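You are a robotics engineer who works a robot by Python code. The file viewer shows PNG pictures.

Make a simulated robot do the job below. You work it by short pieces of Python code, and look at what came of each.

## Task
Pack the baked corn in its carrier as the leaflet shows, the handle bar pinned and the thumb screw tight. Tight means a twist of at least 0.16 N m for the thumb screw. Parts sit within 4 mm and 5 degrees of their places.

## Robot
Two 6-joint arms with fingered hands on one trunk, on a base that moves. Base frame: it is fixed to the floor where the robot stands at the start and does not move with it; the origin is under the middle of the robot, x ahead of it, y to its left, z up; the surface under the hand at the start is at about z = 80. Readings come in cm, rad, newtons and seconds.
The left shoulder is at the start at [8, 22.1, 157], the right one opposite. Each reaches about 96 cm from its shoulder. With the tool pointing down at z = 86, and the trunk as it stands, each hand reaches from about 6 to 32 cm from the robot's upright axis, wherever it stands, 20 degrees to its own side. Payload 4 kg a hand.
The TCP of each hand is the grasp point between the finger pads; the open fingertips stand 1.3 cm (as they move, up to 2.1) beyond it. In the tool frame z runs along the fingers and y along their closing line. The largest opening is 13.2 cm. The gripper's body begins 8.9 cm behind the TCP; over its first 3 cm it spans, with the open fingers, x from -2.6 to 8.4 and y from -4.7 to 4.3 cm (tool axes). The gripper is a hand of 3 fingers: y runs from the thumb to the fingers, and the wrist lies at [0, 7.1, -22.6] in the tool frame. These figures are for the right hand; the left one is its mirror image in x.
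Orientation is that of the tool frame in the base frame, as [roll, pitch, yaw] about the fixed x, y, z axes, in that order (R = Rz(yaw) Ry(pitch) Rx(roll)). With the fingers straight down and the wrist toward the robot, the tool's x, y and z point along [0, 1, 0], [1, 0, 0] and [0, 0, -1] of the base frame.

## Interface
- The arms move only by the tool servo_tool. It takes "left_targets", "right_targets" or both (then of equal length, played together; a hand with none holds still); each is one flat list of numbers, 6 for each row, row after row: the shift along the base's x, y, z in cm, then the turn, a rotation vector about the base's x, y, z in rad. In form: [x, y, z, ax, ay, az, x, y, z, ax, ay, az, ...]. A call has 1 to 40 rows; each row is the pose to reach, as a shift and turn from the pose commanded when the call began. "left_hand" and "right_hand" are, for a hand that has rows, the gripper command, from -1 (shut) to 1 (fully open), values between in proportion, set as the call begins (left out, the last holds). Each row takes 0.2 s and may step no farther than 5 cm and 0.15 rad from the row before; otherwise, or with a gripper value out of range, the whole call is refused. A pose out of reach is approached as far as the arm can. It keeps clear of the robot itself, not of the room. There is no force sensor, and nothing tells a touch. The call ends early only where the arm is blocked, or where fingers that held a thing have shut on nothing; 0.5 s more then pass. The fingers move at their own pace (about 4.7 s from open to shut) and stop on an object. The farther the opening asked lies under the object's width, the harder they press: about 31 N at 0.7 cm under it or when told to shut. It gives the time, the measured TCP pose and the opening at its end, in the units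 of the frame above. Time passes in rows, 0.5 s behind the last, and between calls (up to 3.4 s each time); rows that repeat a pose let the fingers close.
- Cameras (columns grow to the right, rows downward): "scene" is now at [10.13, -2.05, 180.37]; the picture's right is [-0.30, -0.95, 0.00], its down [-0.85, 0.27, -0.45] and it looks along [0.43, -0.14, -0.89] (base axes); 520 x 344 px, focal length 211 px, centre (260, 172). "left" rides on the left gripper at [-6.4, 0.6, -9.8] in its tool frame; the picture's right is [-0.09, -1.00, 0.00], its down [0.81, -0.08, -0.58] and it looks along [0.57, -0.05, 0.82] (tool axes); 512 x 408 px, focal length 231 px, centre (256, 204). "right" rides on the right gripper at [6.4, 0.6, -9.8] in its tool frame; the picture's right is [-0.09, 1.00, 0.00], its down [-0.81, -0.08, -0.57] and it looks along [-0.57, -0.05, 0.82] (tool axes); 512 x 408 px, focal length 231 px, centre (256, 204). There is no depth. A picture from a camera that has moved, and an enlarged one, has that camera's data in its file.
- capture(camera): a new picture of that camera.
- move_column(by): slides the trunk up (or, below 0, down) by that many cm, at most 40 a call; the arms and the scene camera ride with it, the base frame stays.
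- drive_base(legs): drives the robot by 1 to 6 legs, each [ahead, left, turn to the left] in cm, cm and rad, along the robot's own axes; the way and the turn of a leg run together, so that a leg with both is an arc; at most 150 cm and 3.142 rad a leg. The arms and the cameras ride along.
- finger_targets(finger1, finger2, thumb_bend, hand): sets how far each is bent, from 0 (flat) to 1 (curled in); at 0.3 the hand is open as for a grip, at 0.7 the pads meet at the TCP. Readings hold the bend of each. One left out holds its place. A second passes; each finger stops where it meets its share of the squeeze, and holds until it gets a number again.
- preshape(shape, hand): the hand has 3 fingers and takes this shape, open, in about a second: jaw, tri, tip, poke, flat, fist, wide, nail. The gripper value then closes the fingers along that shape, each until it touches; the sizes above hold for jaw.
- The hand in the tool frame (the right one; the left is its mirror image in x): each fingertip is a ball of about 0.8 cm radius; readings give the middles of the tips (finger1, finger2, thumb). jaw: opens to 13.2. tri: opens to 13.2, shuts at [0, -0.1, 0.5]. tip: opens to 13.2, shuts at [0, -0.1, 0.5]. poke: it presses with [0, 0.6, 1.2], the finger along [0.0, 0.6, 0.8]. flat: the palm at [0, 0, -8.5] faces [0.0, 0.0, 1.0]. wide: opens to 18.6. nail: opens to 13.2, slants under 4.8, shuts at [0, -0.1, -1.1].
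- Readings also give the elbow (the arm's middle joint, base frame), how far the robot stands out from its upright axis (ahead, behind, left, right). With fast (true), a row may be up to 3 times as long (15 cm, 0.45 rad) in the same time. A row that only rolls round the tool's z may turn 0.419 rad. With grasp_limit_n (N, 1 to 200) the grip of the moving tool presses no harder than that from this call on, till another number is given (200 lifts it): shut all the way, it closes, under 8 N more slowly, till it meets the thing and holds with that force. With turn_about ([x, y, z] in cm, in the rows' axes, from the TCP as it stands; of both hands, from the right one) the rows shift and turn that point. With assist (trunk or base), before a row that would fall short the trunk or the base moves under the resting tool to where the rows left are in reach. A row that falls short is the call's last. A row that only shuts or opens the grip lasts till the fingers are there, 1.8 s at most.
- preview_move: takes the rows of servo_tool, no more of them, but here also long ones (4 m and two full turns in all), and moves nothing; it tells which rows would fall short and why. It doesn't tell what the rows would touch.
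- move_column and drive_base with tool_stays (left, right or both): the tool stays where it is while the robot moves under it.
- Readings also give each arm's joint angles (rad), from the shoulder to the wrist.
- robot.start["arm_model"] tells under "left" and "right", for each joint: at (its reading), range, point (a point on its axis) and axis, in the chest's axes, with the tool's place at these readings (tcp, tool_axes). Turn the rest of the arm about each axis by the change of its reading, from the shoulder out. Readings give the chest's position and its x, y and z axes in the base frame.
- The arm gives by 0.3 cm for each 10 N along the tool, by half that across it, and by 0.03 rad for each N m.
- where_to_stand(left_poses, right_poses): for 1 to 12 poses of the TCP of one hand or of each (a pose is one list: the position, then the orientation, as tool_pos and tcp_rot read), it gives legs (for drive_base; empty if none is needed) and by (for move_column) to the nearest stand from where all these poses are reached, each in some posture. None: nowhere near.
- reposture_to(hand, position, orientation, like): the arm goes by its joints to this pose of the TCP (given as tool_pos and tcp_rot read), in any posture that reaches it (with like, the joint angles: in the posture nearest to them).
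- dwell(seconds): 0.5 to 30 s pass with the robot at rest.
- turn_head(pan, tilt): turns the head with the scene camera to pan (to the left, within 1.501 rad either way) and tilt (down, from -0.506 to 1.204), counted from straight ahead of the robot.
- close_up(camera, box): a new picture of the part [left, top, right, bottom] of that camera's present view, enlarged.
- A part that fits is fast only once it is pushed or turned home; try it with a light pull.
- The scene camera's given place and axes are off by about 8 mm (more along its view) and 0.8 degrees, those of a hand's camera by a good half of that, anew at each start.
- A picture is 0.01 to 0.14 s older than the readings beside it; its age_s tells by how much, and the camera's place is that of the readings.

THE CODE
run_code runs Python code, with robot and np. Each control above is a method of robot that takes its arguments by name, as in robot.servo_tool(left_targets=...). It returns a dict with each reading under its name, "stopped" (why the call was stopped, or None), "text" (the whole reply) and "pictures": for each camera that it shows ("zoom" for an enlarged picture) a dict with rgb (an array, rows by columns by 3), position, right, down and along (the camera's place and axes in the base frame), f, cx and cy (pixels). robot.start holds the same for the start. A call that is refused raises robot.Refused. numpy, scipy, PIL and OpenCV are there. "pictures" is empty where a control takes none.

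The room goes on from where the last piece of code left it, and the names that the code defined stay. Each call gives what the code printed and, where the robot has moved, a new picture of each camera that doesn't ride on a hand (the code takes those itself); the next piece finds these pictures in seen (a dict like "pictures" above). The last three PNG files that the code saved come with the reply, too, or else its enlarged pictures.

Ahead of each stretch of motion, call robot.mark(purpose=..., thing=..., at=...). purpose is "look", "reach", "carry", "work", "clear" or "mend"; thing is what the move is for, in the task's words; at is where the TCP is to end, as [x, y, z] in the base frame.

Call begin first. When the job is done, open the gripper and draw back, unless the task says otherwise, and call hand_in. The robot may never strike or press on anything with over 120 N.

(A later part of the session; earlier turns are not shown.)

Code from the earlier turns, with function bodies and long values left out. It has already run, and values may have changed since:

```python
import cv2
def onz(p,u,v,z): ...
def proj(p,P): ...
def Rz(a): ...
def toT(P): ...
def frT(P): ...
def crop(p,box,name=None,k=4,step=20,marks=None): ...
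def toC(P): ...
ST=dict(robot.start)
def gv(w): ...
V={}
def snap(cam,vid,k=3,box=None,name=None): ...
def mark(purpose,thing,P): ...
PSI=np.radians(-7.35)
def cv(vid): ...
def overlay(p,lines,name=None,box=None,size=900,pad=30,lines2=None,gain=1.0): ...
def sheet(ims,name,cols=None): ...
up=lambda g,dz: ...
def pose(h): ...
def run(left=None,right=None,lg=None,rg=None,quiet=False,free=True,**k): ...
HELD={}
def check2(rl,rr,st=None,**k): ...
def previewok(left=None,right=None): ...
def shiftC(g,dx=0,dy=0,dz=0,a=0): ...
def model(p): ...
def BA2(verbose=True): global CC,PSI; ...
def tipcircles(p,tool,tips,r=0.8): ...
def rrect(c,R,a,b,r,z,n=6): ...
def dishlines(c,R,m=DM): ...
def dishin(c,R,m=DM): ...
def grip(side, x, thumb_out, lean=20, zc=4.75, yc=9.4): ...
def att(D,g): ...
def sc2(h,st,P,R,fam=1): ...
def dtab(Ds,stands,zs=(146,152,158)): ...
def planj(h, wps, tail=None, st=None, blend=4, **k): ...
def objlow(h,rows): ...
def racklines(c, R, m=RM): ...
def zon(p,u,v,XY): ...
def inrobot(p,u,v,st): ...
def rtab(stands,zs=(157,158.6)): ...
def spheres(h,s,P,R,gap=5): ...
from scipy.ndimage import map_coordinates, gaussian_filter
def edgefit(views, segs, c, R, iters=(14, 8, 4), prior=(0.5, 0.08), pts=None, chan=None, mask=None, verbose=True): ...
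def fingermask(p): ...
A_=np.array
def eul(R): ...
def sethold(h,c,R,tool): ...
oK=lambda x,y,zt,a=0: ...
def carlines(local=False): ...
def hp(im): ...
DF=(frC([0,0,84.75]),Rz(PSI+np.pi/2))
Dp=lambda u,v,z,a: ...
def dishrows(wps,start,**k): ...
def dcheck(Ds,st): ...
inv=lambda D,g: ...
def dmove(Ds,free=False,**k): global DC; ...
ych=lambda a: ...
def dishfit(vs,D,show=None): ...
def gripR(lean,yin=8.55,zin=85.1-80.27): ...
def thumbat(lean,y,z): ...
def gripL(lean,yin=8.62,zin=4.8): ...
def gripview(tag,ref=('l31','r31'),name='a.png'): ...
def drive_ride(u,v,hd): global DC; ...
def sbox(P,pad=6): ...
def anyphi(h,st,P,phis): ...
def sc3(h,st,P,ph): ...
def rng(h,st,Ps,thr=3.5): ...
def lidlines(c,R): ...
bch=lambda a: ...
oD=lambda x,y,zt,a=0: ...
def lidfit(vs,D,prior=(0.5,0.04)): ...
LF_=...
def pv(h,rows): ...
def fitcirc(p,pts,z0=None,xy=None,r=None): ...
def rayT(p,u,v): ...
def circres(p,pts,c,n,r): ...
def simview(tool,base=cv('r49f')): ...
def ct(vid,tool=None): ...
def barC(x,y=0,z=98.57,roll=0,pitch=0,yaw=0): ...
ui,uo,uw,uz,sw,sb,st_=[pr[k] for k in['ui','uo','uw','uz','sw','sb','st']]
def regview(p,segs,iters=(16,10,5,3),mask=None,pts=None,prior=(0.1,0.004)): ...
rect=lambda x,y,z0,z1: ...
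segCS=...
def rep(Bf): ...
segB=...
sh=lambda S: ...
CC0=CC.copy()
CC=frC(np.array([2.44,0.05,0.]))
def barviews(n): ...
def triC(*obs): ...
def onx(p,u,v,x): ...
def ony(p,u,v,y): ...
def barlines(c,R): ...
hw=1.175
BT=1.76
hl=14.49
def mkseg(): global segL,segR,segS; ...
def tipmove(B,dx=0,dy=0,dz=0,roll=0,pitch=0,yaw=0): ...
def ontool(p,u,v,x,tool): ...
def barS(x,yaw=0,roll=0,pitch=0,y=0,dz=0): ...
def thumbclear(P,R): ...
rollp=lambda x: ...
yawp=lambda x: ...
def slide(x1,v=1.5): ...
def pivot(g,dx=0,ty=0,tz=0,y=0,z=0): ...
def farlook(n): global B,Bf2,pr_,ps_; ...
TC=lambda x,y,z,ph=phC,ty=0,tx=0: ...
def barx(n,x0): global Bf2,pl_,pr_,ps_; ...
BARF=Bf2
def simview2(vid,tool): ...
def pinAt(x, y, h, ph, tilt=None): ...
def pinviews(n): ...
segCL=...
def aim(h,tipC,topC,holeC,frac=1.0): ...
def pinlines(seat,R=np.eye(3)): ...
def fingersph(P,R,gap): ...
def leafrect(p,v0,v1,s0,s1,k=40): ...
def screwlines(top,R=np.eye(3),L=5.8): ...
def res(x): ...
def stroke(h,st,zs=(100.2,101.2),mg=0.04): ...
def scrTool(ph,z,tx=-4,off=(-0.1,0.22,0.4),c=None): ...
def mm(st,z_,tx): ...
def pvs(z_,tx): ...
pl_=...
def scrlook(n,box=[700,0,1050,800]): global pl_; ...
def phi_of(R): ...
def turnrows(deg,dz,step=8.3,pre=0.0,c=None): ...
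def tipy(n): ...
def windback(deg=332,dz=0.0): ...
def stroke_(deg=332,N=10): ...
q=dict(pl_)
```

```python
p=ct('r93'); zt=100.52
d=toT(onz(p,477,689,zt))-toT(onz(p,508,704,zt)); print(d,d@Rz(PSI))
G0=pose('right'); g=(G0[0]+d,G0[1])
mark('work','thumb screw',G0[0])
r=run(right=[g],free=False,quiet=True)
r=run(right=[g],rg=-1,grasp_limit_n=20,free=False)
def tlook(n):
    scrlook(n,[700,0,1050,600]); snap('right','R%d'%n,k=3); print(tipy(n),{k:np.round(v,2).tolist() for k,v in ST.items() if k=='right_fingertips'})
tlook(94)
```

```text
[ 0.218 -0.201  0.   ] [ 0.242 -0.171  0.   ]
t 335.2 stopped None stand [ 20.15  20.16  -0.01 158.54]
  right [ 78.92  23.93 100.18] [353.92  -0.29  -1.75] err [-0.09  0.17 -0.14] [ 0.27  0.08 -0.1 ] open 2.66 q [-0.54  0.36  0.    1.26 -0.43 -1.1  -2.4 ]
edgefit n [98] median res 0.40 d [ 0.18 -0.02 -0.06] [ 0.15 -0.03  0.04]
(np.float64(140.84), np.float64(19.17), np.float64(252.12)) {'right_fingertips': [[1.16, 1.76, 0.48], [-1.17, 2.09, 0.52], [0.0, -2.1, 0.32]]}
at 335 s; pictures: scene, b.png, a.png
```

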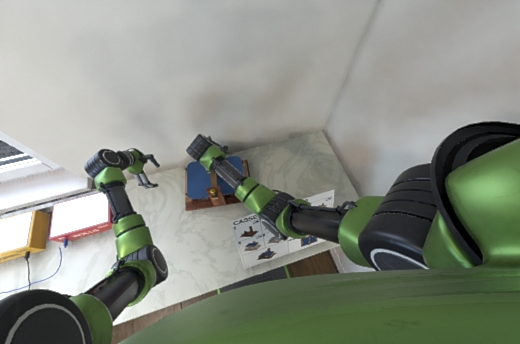

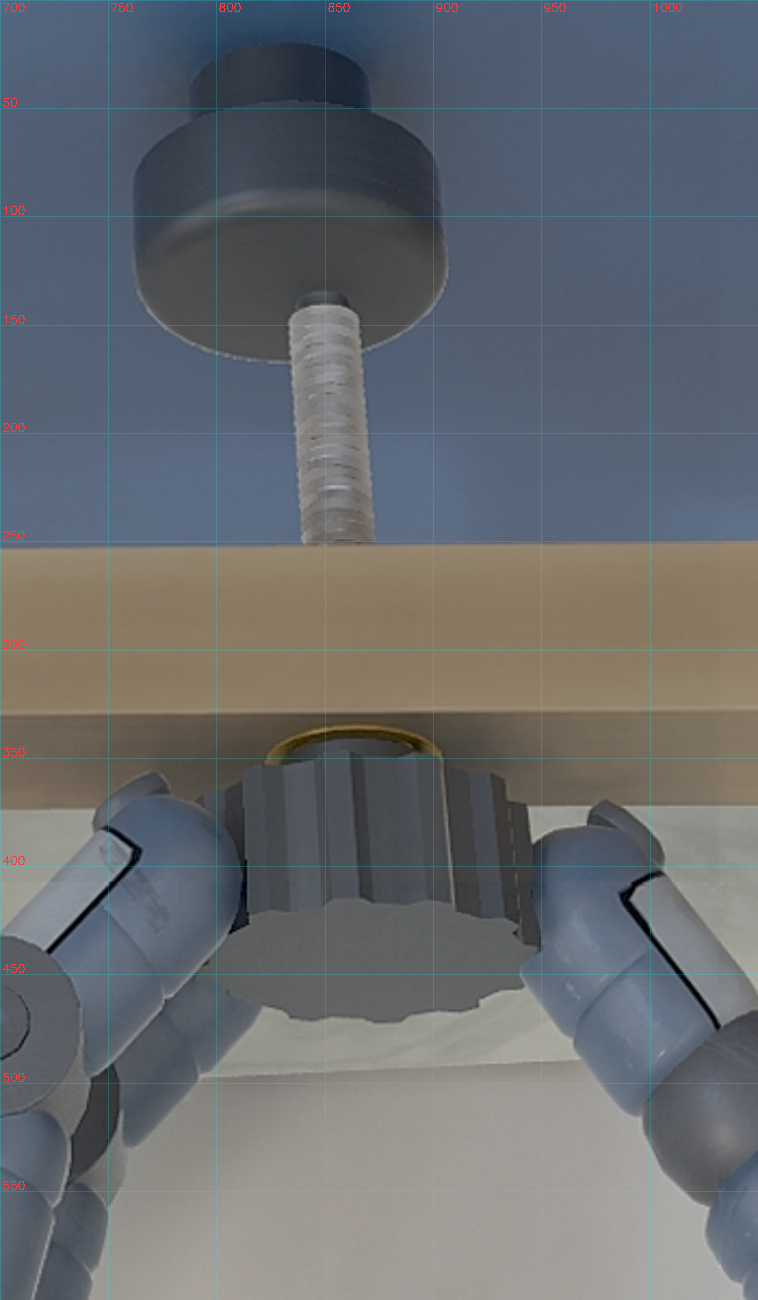

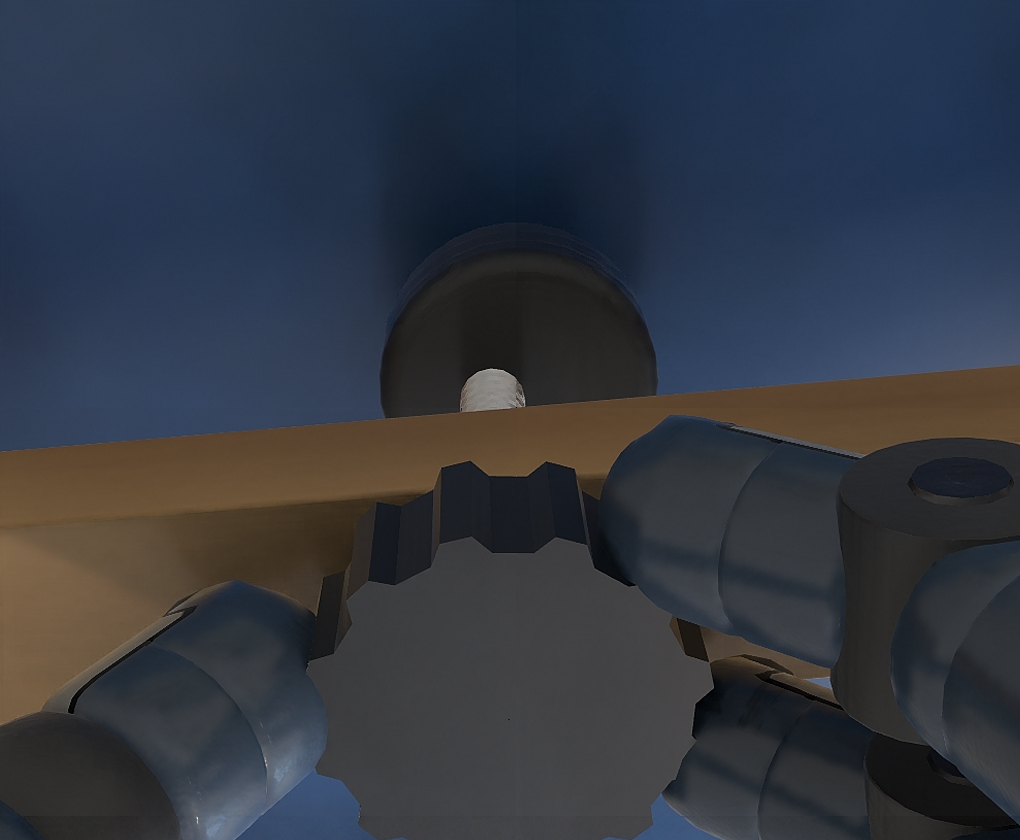

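```python
rr=turnrows(-12,0,step=3.5)
f=np.linspace(0,1,len(rr)+1)[1:]
dd=Rz(PSI)@np.array([-0.19,0.1,0])
rr=[(P+dd*min(1,2*t),R) for (P,R),t in zip(rr,f)]
r=run(right=rr,free=False)
tlook(95)
def toothphase(vid,uv):
    # angle of the teeth on the head's top, in the frame of the commanded tool pose
    p=ct(vid); c=toT(onz(p,*uv,zt)); a=gaussian_filter(np.asarray(p['rgb']).astype(float).mean(2),1)
    ph=phi_of(V[vid]['tool'][1]); th=np.radians(ph-90+np.arange(-30,30,0.25)); prof=[]
    for r_ in np.arange(1.53,1.66,0.02):
        q=proj(p,frT(c+r_*np.c_[np.cos(th),np.sin(th),0*th])); prof.append(map_coordinates(a,[q[:,1]-.5,q[:,0]-.5],order=1))
    prof=np.mean(prof,0); z_=((prof-prof.mean())*np.exp(12j*th)).sum(); return round(np.degrees(np.angle(z_))/12%30,2)
crop(V['r95'],[280,400,760,840],'a.png',k=2,step=40);
```

```text
t 336.6 stopped None stand [ 20.24  20.16  -0.01 158.64]
  right [ 78.75  23.89 100.32] [342.97  -0.06  -1.81] err [-0.04  0.04 -0.  ] [0.08 0.14 0.95] open 2.58 q [-0.56  0.39  0.    1.23 -0.52 -1.2  -2.19]
edgefit n [98] median res 0.46 d [ 0.17 -0.01 -0.05] [ 0.15 -0.07  0.03]
(np.float64(143.66), np.float64(19.03), np.float64(250.94)) {'right_fingertips': [[1.2, 1.65, 0.42], [-1.17, 2.09, 0.52], [0.0, -2.1, 0.32]]}
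at 337 s; pictures: scene, b.png, a.png
```

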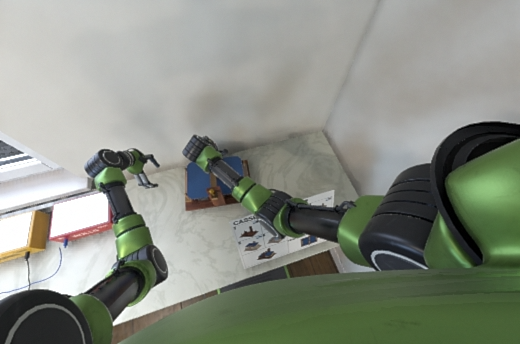

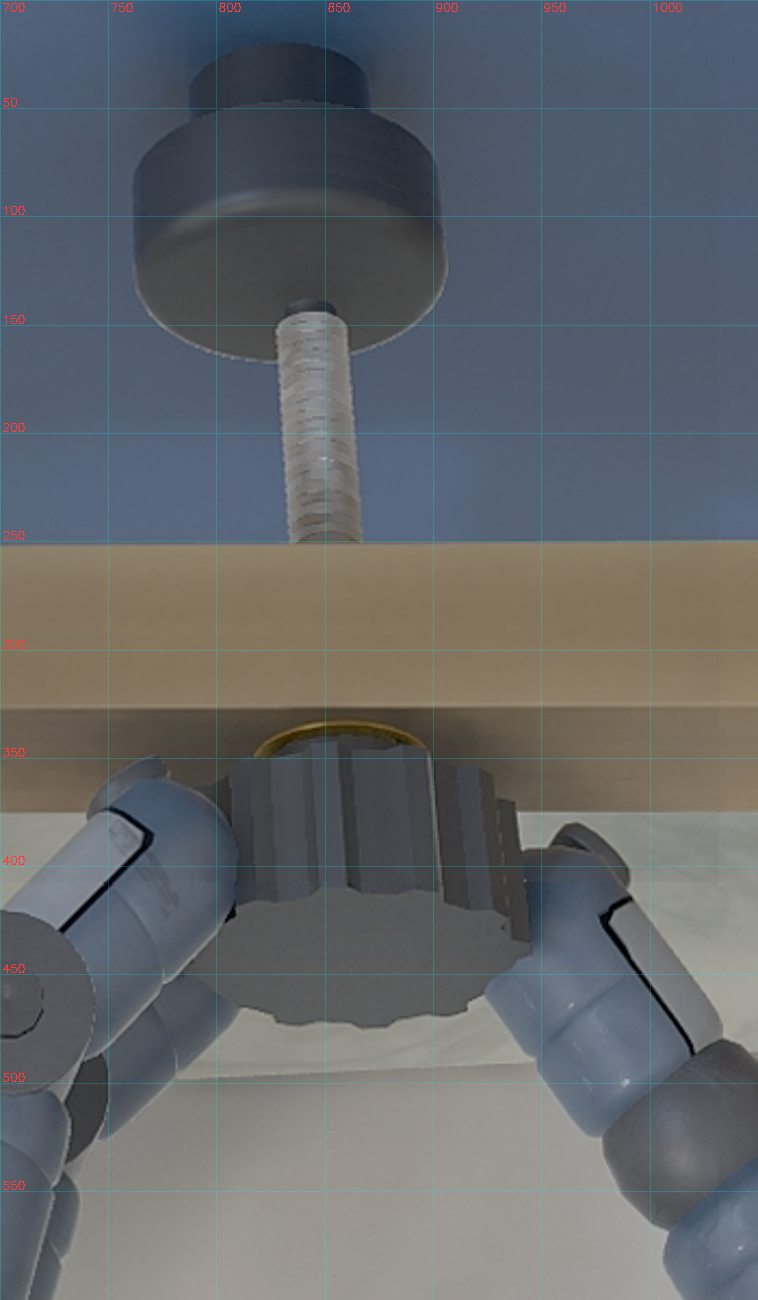

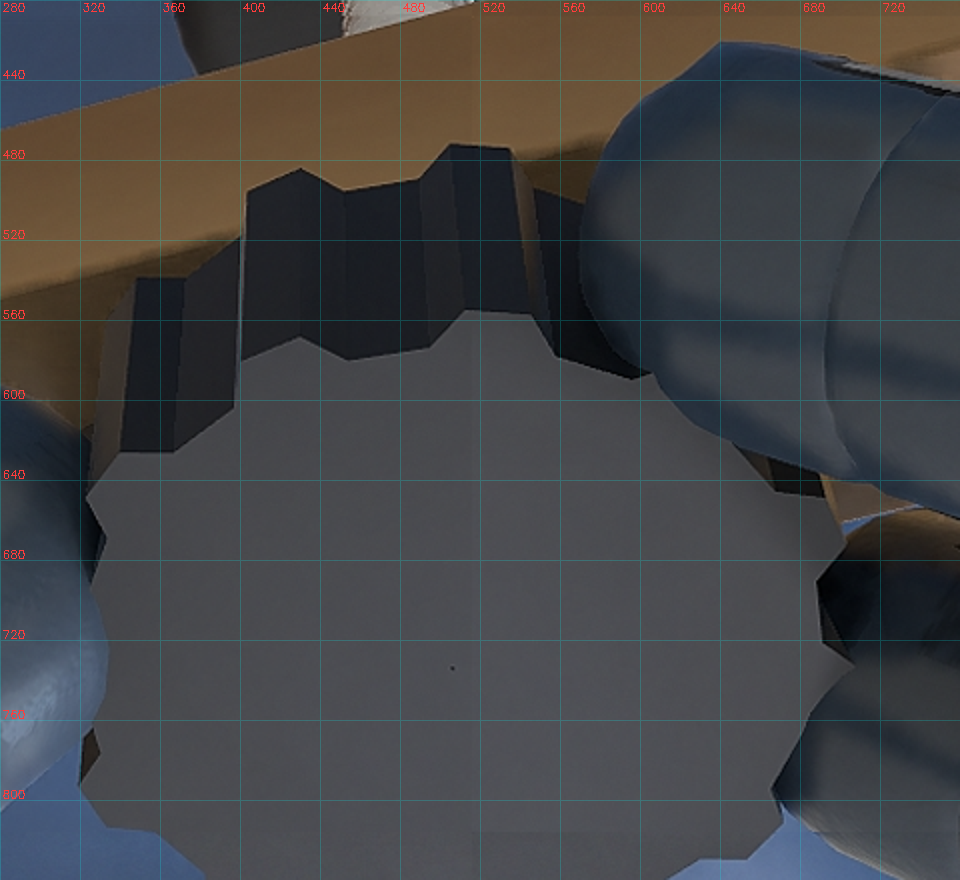

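```python
g=pose('right')
mark('clear','thumb screw',up(g,5)[0])
r=run(right=[g],rg=gv(4.8),free=False)
HELD.pop('right',None)
tlook(96)
def edgeang(vid,x0,x1,yg):
    p=ct(vid,V['R96']['tool']); a=np.asarray(p['rgb']).astype(float); d=gaussian_filter(a[...,0]-a[...,2],1); pts_=[]
    for x in range(x0,x1,6):
        col=np.gradient(d[:,x]); lo,hi=yg; j=lo+col[lo:hi].argmax(); j=j+0.5*(col[j-1]-col[j+1])/(col[j-1]-2*col[j]+col[j+1]); pts_.append(toT(onz(p,x+.5,j+.5,sb))[:2])
    return np.array(pts_)
for vid in('r95','r96'):
    P_=np.r_[edgeang(vid,10,330,(380,580)),edgeang(vid,700,1010,(230,400))]; k=np.polyfit(P_[:,0],P_[:,1],1); print(vid,np.degrees(np.arctan(k[0])),np.std(P_[:,1]-np.polyval(k,P_[:,0])))
sheet([np.asarray(V['R95']['rgb'])[::2,::2],np.asarray(V['R96']['rgb'])[::2,::2]],'a.png',2)
```

```text
t 338.0 stopped None stand [ 20.13  20.32   0.   158.54]
  right [ 78.76  23.95 100.37] [342.29  -0.11  -1.87] err [-0.03  0.11  0.05] [0.15 0.18 0.27] open 4.77 q [-0.56  0.39  0.    1.23 -0.53 -1.2  -2.18]
edgefit n [97] median res 0.43 d [ 0.2  -0.03 -0.06] [ 0.16 -0.02 -0.02]
(np.float64(138.63), np.float64(19.29), np.float64(250.7)) {'right_fingertips': [[1.23, 3.19, 0.55], [-1.19, 3.22, 0.5], [0.04, -3.36, 0.41]]}
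r95 -8.685457041239724 0.0005569018487346059
r96 -7.632080586647422 0.0005899493985255793
at 338 s; pictures: scene, b.png, a.png
```

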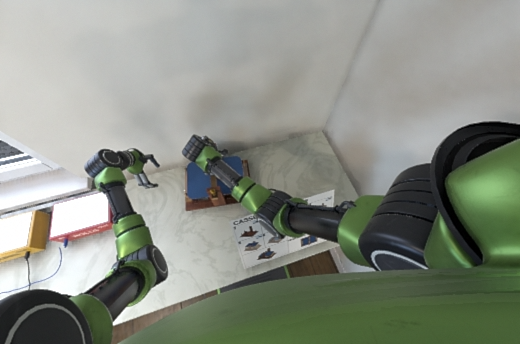

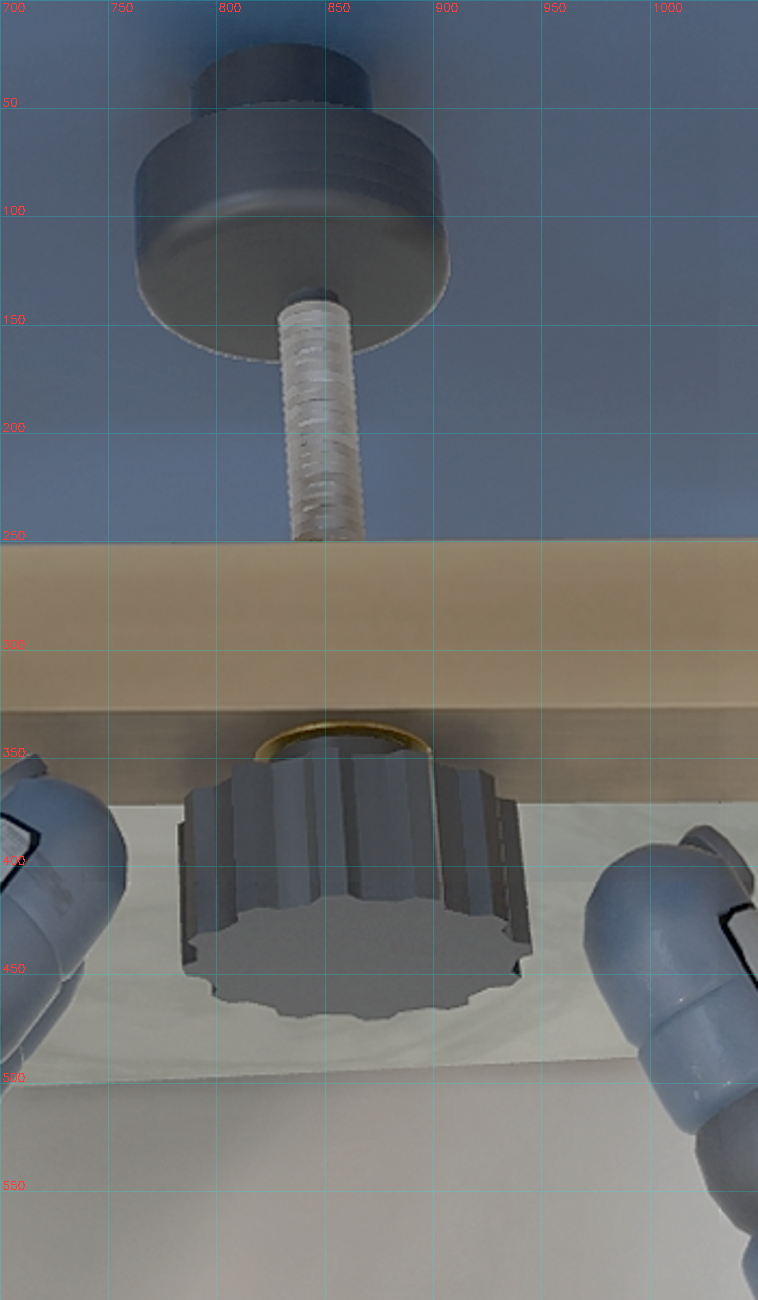

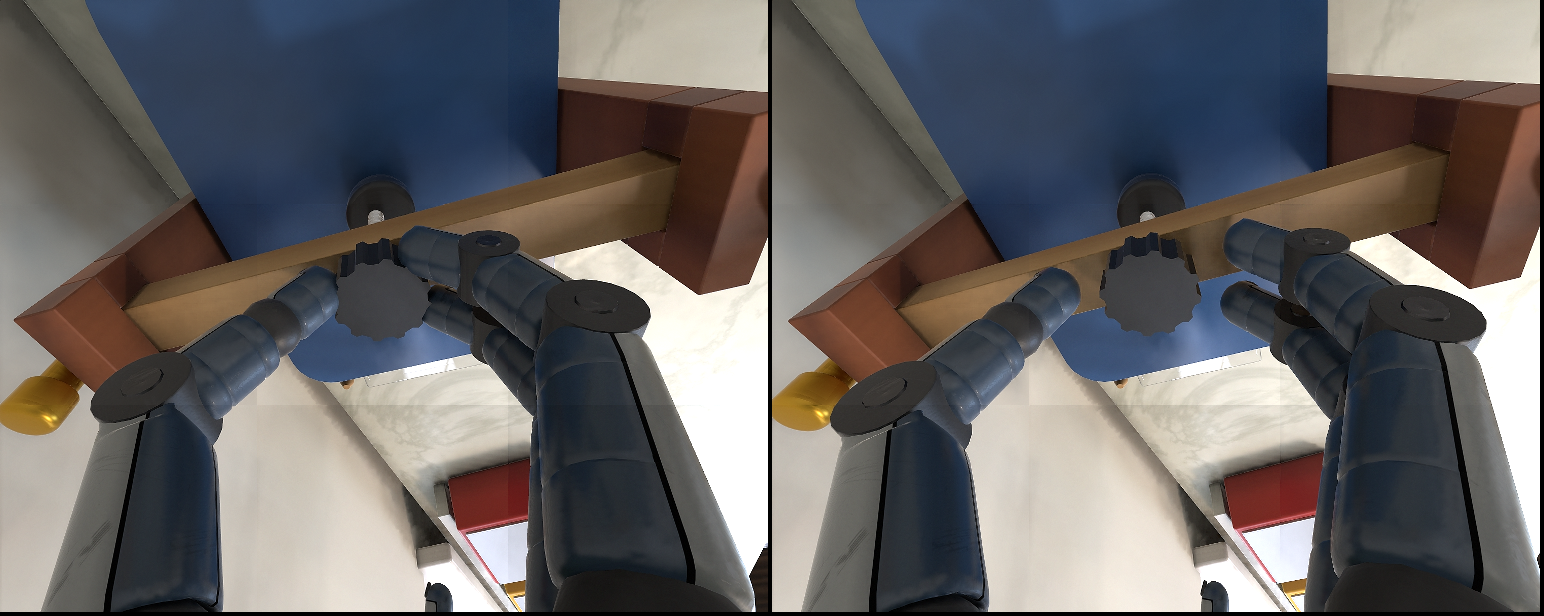

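```python
pl_=regview(ct('l96'),segCL[:4],iters=(16,8,3),prior=(0.2,0.004))
segBL=[A_([[-9,-hw,0],[-4,-hw,0]]),A_([[5,-hw,0],[9,-hw,0]]),A_([[-9,hw,-BT],[9,hw,-BT]]),A_([[-hl,hw,-BT],[-hl,hw,0],[-hl,-hw,0]]),A_([[hl,hw,-BT],[hl,hw,0],[hl,-hw,0]])]
PR=regview(ct('R96'),[A_([[-ui,-uw,92],[-ui,-uw,uz],[-ui,uw,uz],[-uo,uw,uz]]),A_([[ui,-uw,92],[ui,-uw,uz],[ui,0,uz]]),A_([[ui,-uw,uz],[uo,-uw,uz],[uo,-uw,92]])],iters=(14,8,3),prior=(0.2,0.004))
segBR=[A_([[-9,-hw,-BT],[9,-hw,-BT]]),A_([[-9.5,hw,0],[-6.5,hw,0]])]
Bfin=edgefit([pl_,PR],[segBL,segBR],*BARF,iters=(10,5,3),prior=(0.3,0.01)); rep(Bfin)
PN=Bfin[0]+Bfin[1]@[-12.66,0,0]; PF=Bfin[0]+Bfin[1]@[12.66,0,0]
q=dict(pl_); q['rgb']=np.clip(255*(q['rgb']/255.)**0.6,0,255)
ims=[]
for Pp in(PN,PF):
    u_,v_=proj(pl_,frT(Pp)); ims.append(overlay(q,pinlines(Pp),size=1000,box=[u_-110,v_-150,u_+120,v_+220]))
sheet(ims,'a.png',2)
ims=[]
for Pp in(PN,PF):
    u_,v_=proj(pl_,frT(Pp)); ims.append(crop(q,[u_-50,v_-40,u_+50,v_+40],k=7,step=0)); ims.append(overlay(q,pinlines(Pp)+barlines(*Bfin),size=700,box=[u_-50,v_-40,u_+50,v_+40]))
sheet(ims,'b.png',2)
```

```text
edgefit n [97] median res 0.43 d [ 0.2  -0.03 -0.06] [ 0.16 -0.02 -0.02]
edgefit n [89] median res 0.27 d [ 0.11  0.07 -0.21] [-0.12 -0.37 -0.45]
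edgefit n [85, 50] median res 0.04 d [0.09 0.01 0.01] [-0.78  0.13 -0.13]
centre [ 0.1   -0.004 98.545] eul [-0.98 -0.01  0.01] tip [14.59  -0.001 98.547] grip [-11.5    -0.006  98.543]
at 338 s; pictures: a.png, b.png
```

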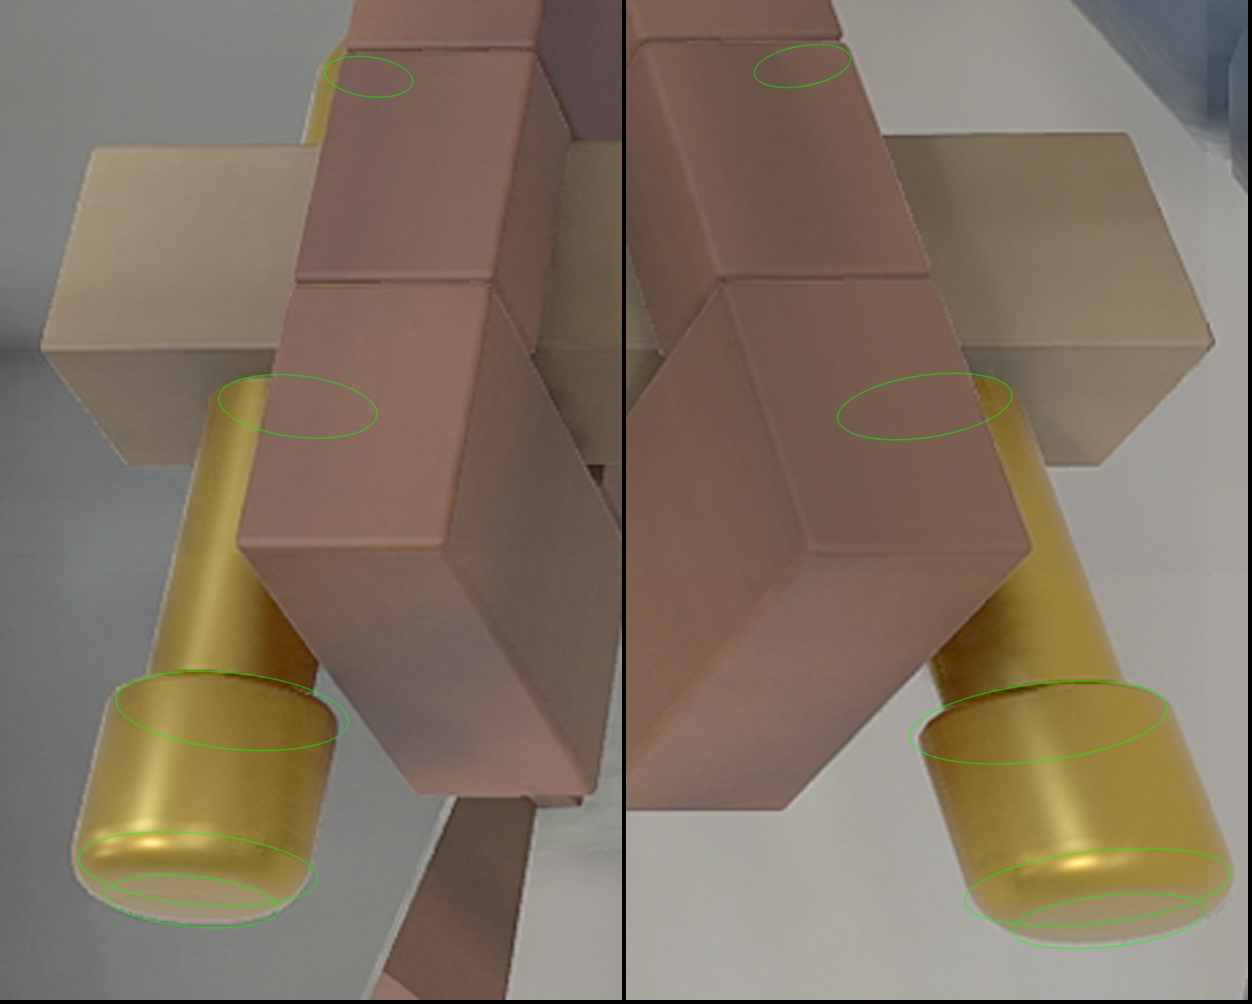

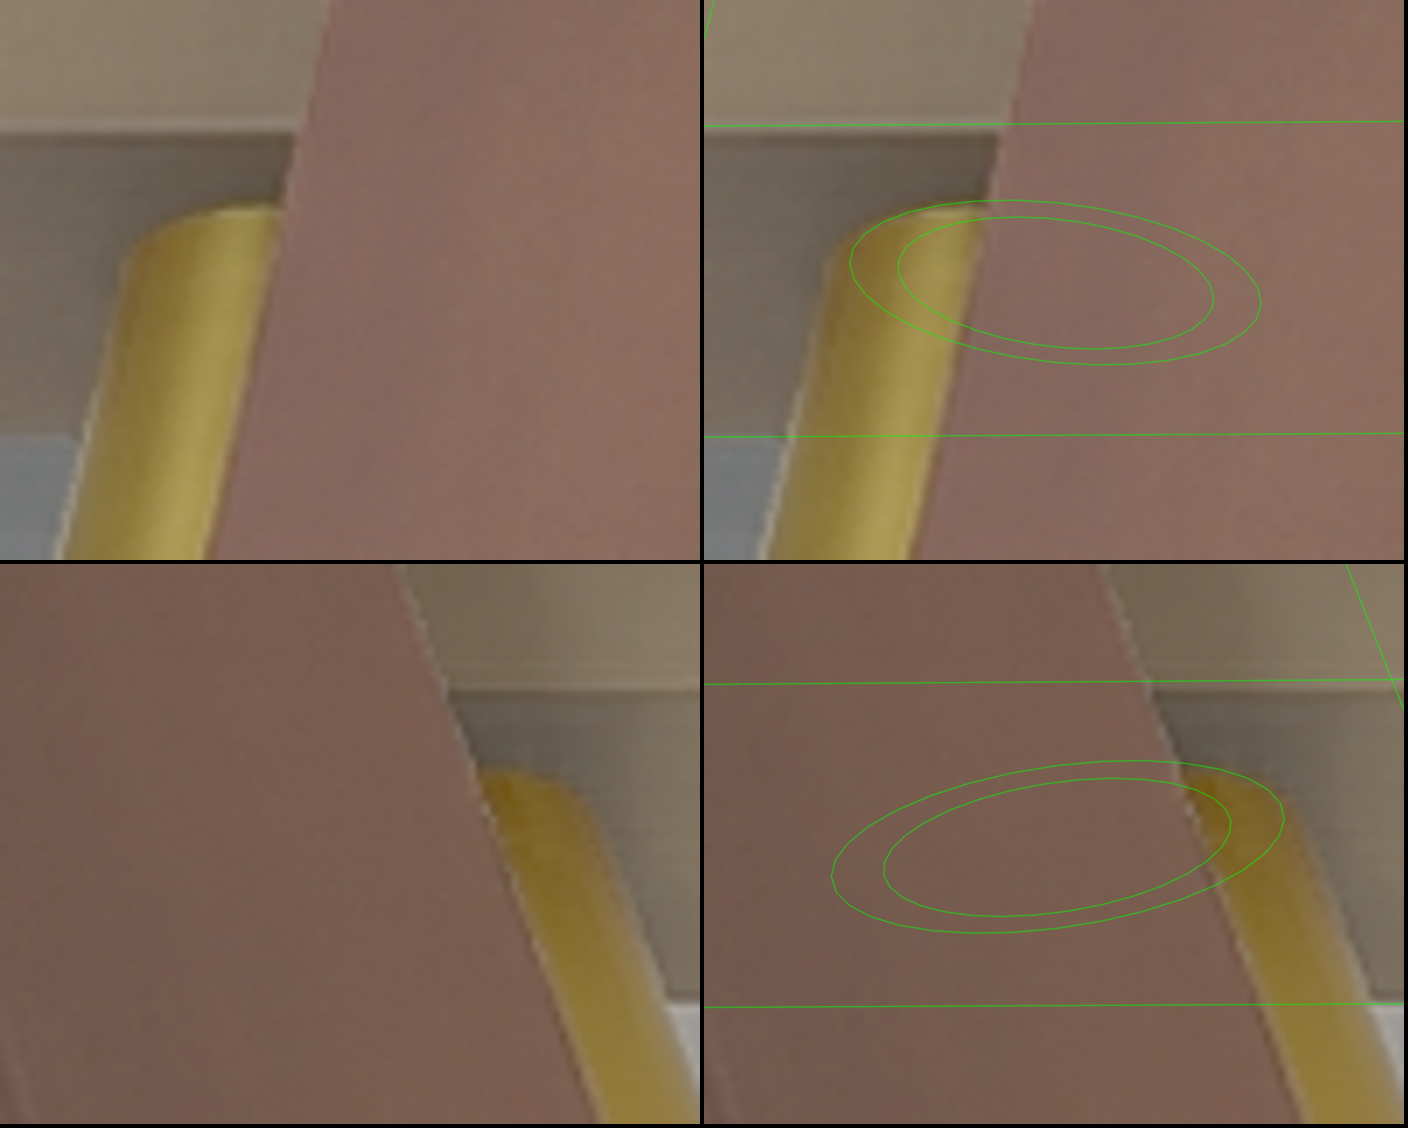

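```python
g=pose('right')
END=TC(-5,-27,106,335)
rr=planj('right',[up(g,4),END],blend=3)
check2([pose('left')],rr,gap=7); ok=previewok(right=rr)
mark('clear','thumb screw',END[0])
if ok: r=run(right=rr,rg=gv(7))
snap('scene','s97',k=3,name='a.png'); snap('left','l97',k=3); snap('right','r97',k=3)
sheet([crop(V['l97'],[450,250,1300,1100],k=1,step=0),crop(V['r97'],[300,350,1150,1200],k=1,step=0)],'b.png',2)
snap('scene','s97z',k=6,box=[170,125,260,225])
ps_=regview(cv('s97z'),segCS[3:]+segB,iters=(5,3,2))
sft=CC-CC0
print(LF_,DF)
overlay(ps_,barlines(*Bfin)+lidlines(LF_[0]+sft,LF_[1])+pinlines(PN)+pinlines(PF),'c.png',size=1100,pad=40,lines2=dishlines(DF[0]+sft,DF[1]));
```

```text
left 1 rows; margin 0.33 jump 0.00 zmin 101.4 {'wall': 11.8, 'leaf': 22.6, 'upr': 19.0, 'dow': 13.9}  q_end [ 0.24  0.23  0.    1.51  0.5  -1.22  2.67]
right 12 rows; margin 0.36 jump 0.08 zmin 100.1 {'wall': 12.7, 'leaf': 9.6, 'upr': 4.6, 'dow': 12.9}  q_end [-0.08 -0.05  0.    1.96 -0.33 -1.3  -2.64]
arm-arm 17.1
['every row is in reach']
t 340.9 stopped None stand [ 20.15  20.12  -0.   158.61]
  right [ 70.02  -2.17 105.91] [335.3   -0.17   0.09] err [-0.11 -0.15 -0.09] [ 0.12 -0.16  0.3 ] open 7.0 q [-0.08 -0.06  0.    1.96 -0.33 -1.28 -2.64]
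edgefit n [123] median res 0.50 d [ 0.23 -0.31 -0.01] [1.63 1.88 1.69]
(array([76.128, 24.388, 90.4  ]), array([[-0.128,  0.992,  0.   ],
       [-0.992, -0.128,  0.   ],
       [ 0.   ,  0.   ,  1.   ]])) (array([76.128, 24.388, 84.75 ]), array([[ 0.128, -0.992,  0.   ],
       [ 0.992,  0.128,  0.   ],
       [ 0.   ,  0.   ,  1.   ]]))
at 341 s; pictures: scene, a.png, b.png, c.png
```

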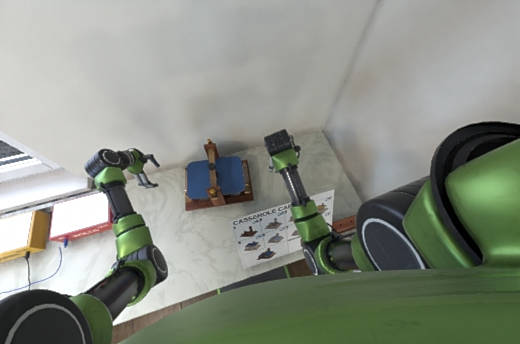

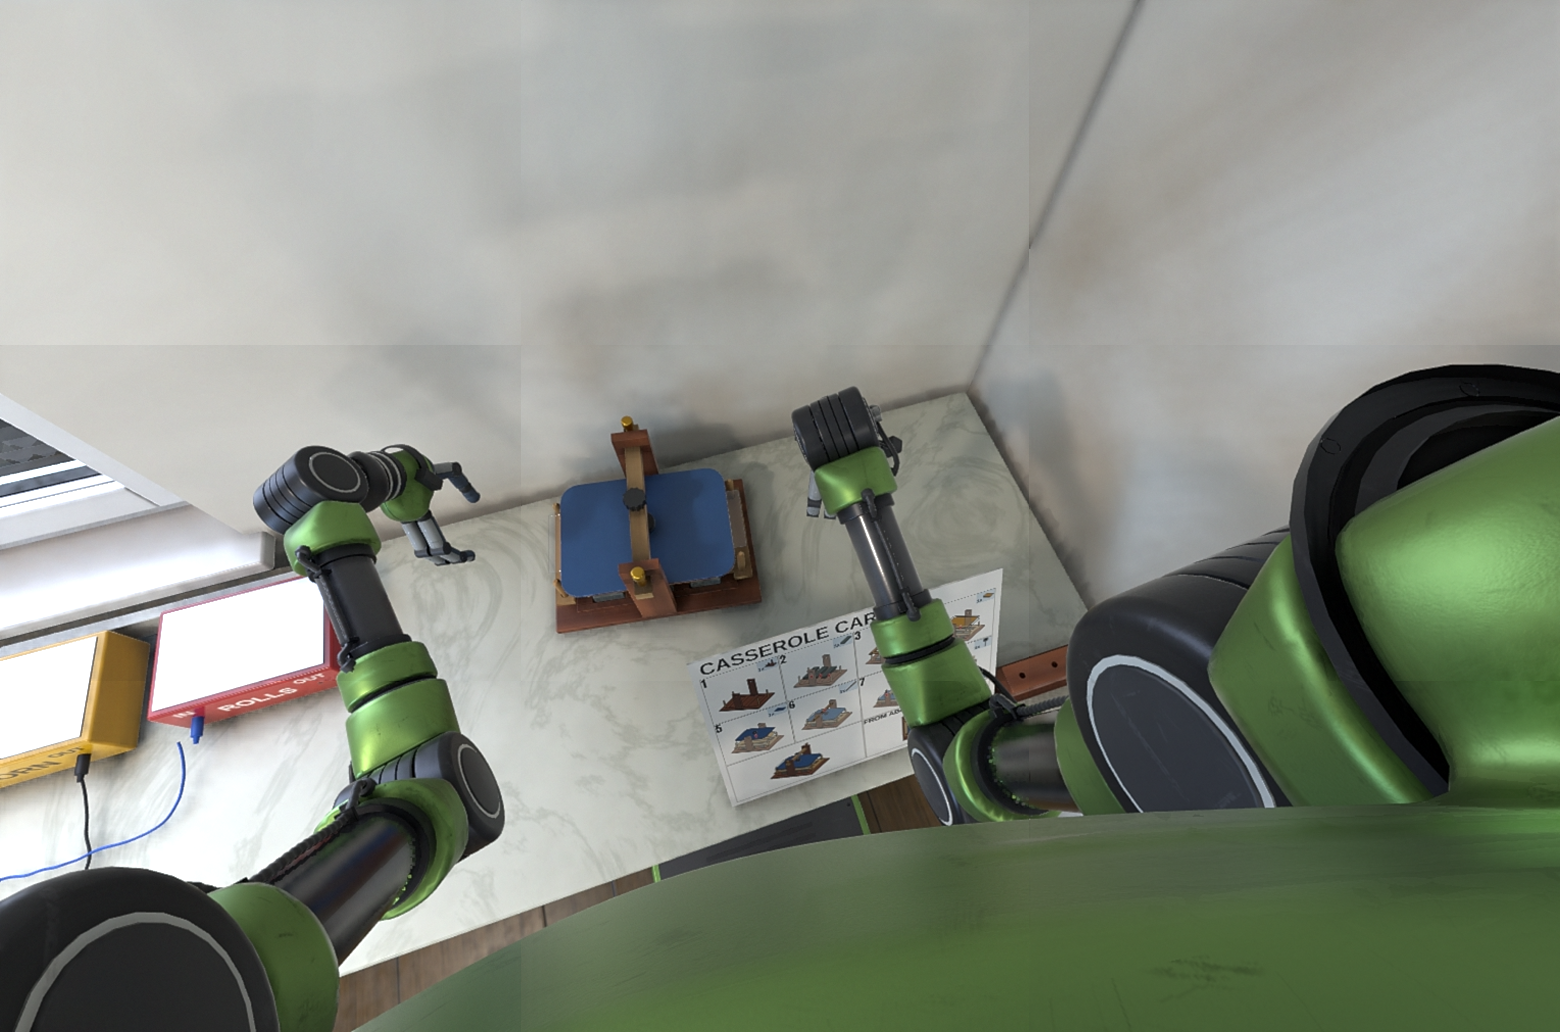

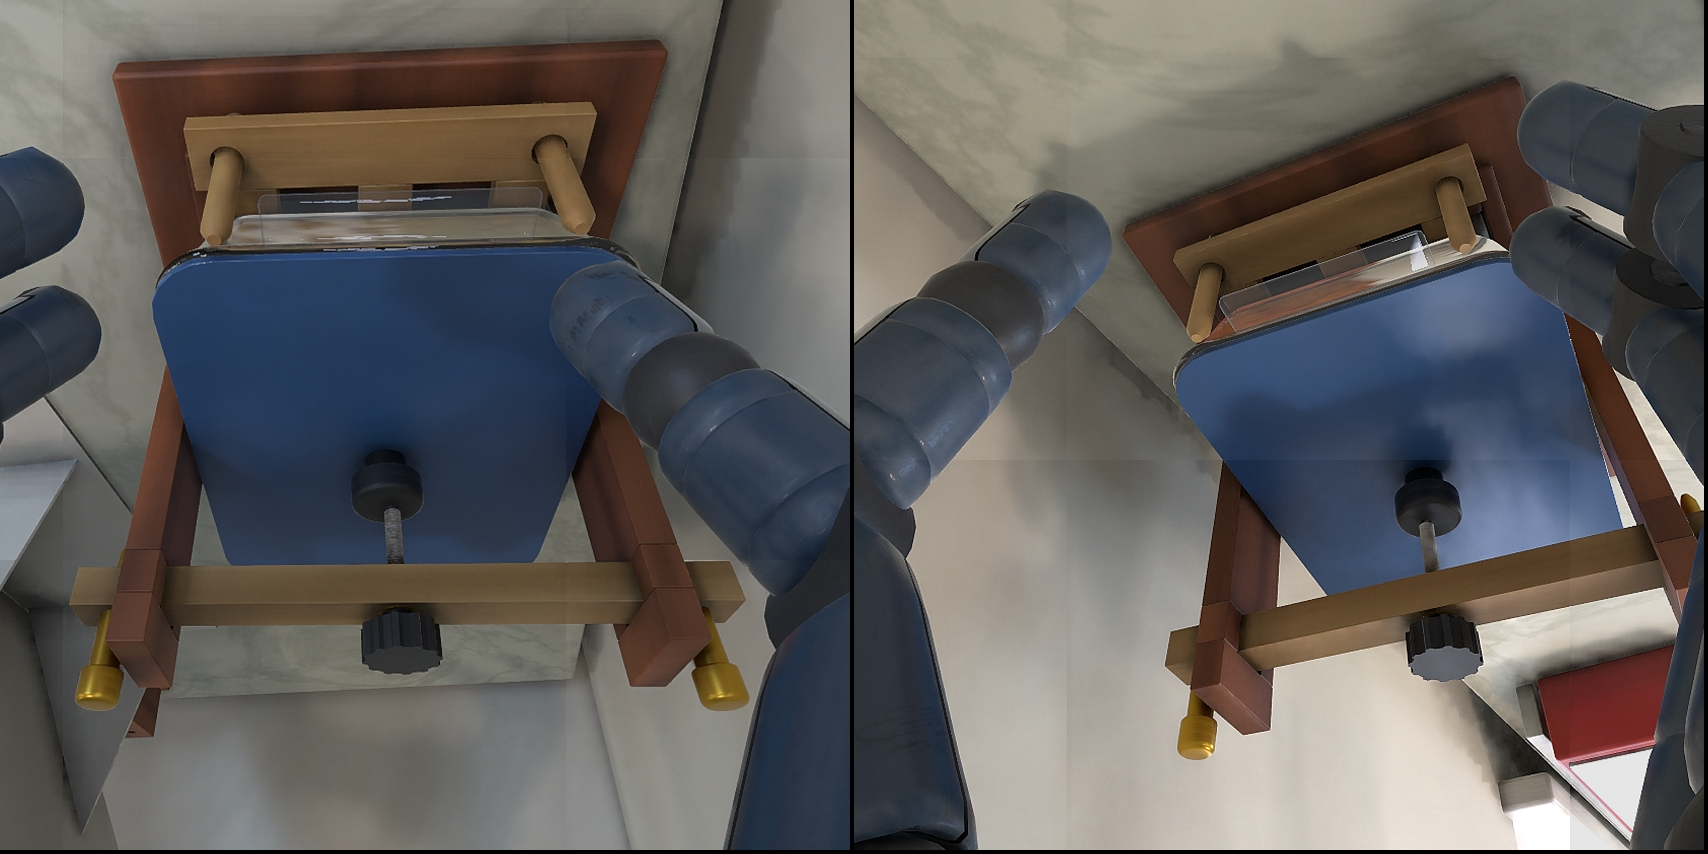

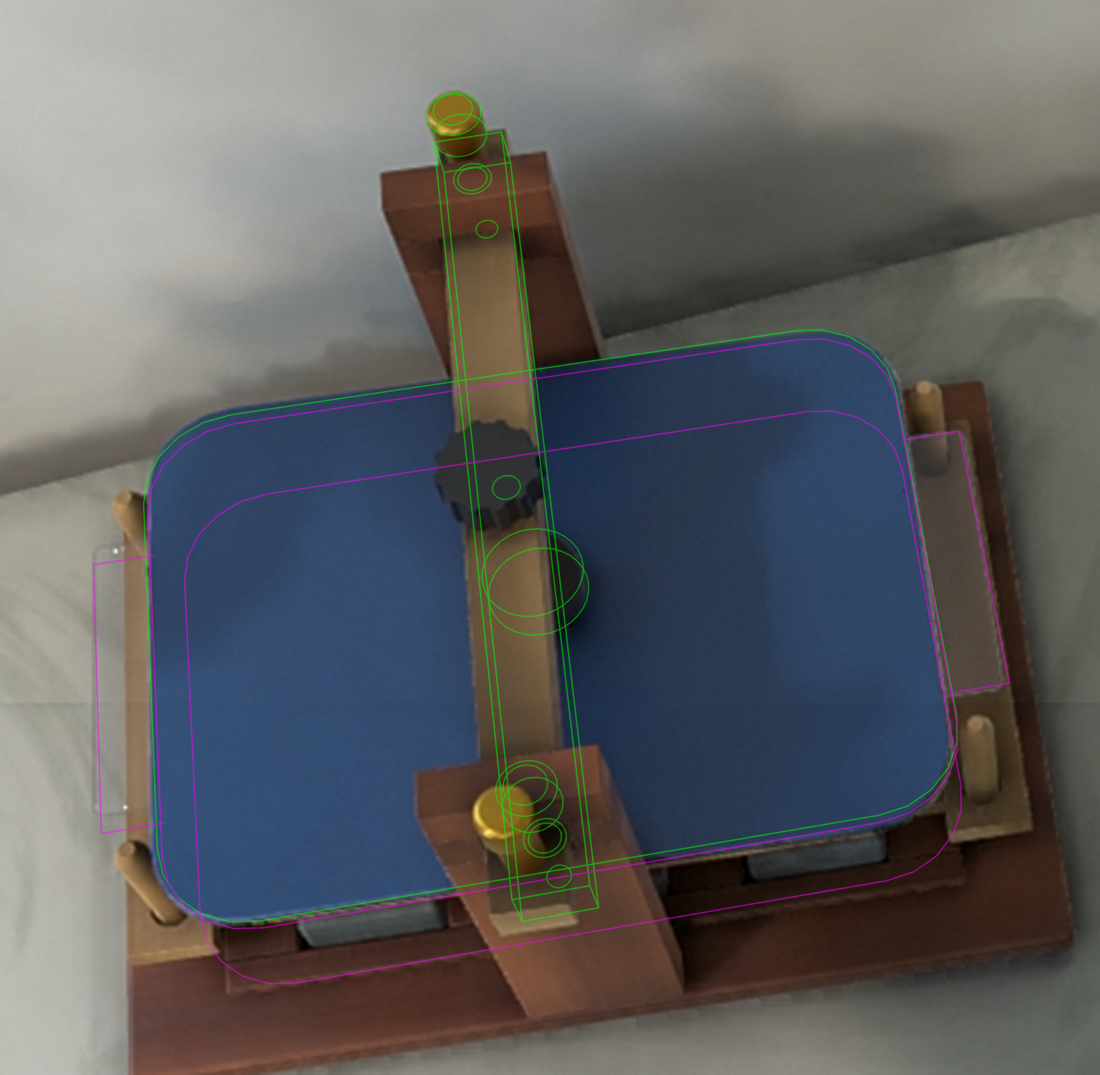

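```python
ps_=regview(cv('s97z'),segCS[2:]+segB,iters=(5,3,2),prior=(0.1,0.0005))
overlay(ps_,barlines(*Bfin)+lidlines(LF_[0]+sft,LF_[1])+pinlines(PN)+pinlines(PF),'c.png',size=1100,pad=40,lines2=dishlines(DF[0]+sft,DF[1])+carlines());
Ll=lidlines(np.zeros(3),np.eye(3))[:1]
Lf=edgefit([ps_],[Ll],LF_[0]+sft,LF_[1],iters=(4,2),prior=(0.05,0.001)); print(toC(Lf[0]))
W=toT(onz(cv('s97'),170,770,80.5)); print(W); ims=[]
for vid in('s0','s1','s2','s3','s97'):
    p=cv(vid); u_,v_=proj(p,frT(W)); H,Wd=p['rgb'].shape[:2]
    if 0<u_<Wd and 0<v_<H:
        im=crop(p,[u_-160,v_-160,u_+160,v_+160],k=1.5,step=0); cv2.putText(im,vid,(10,30),0,0.8,(255,0,0),2); ims.append(im)
sheet(ims,'a.png',3)
```

```text
edgefit n [189] median res 0.42 d [ 0.11  0.01 -0.08] [ 0.01 -0.   -0.15]
edgefit n [192] median res 0.39 d [-0.18  0.02 -0.01] [ 0.01  0.2  -0.07]
[-0.178 -0.006 90.392]
[64.828 99.984 80.5  ]
at 341 s; pictures: c.png, a.png
```

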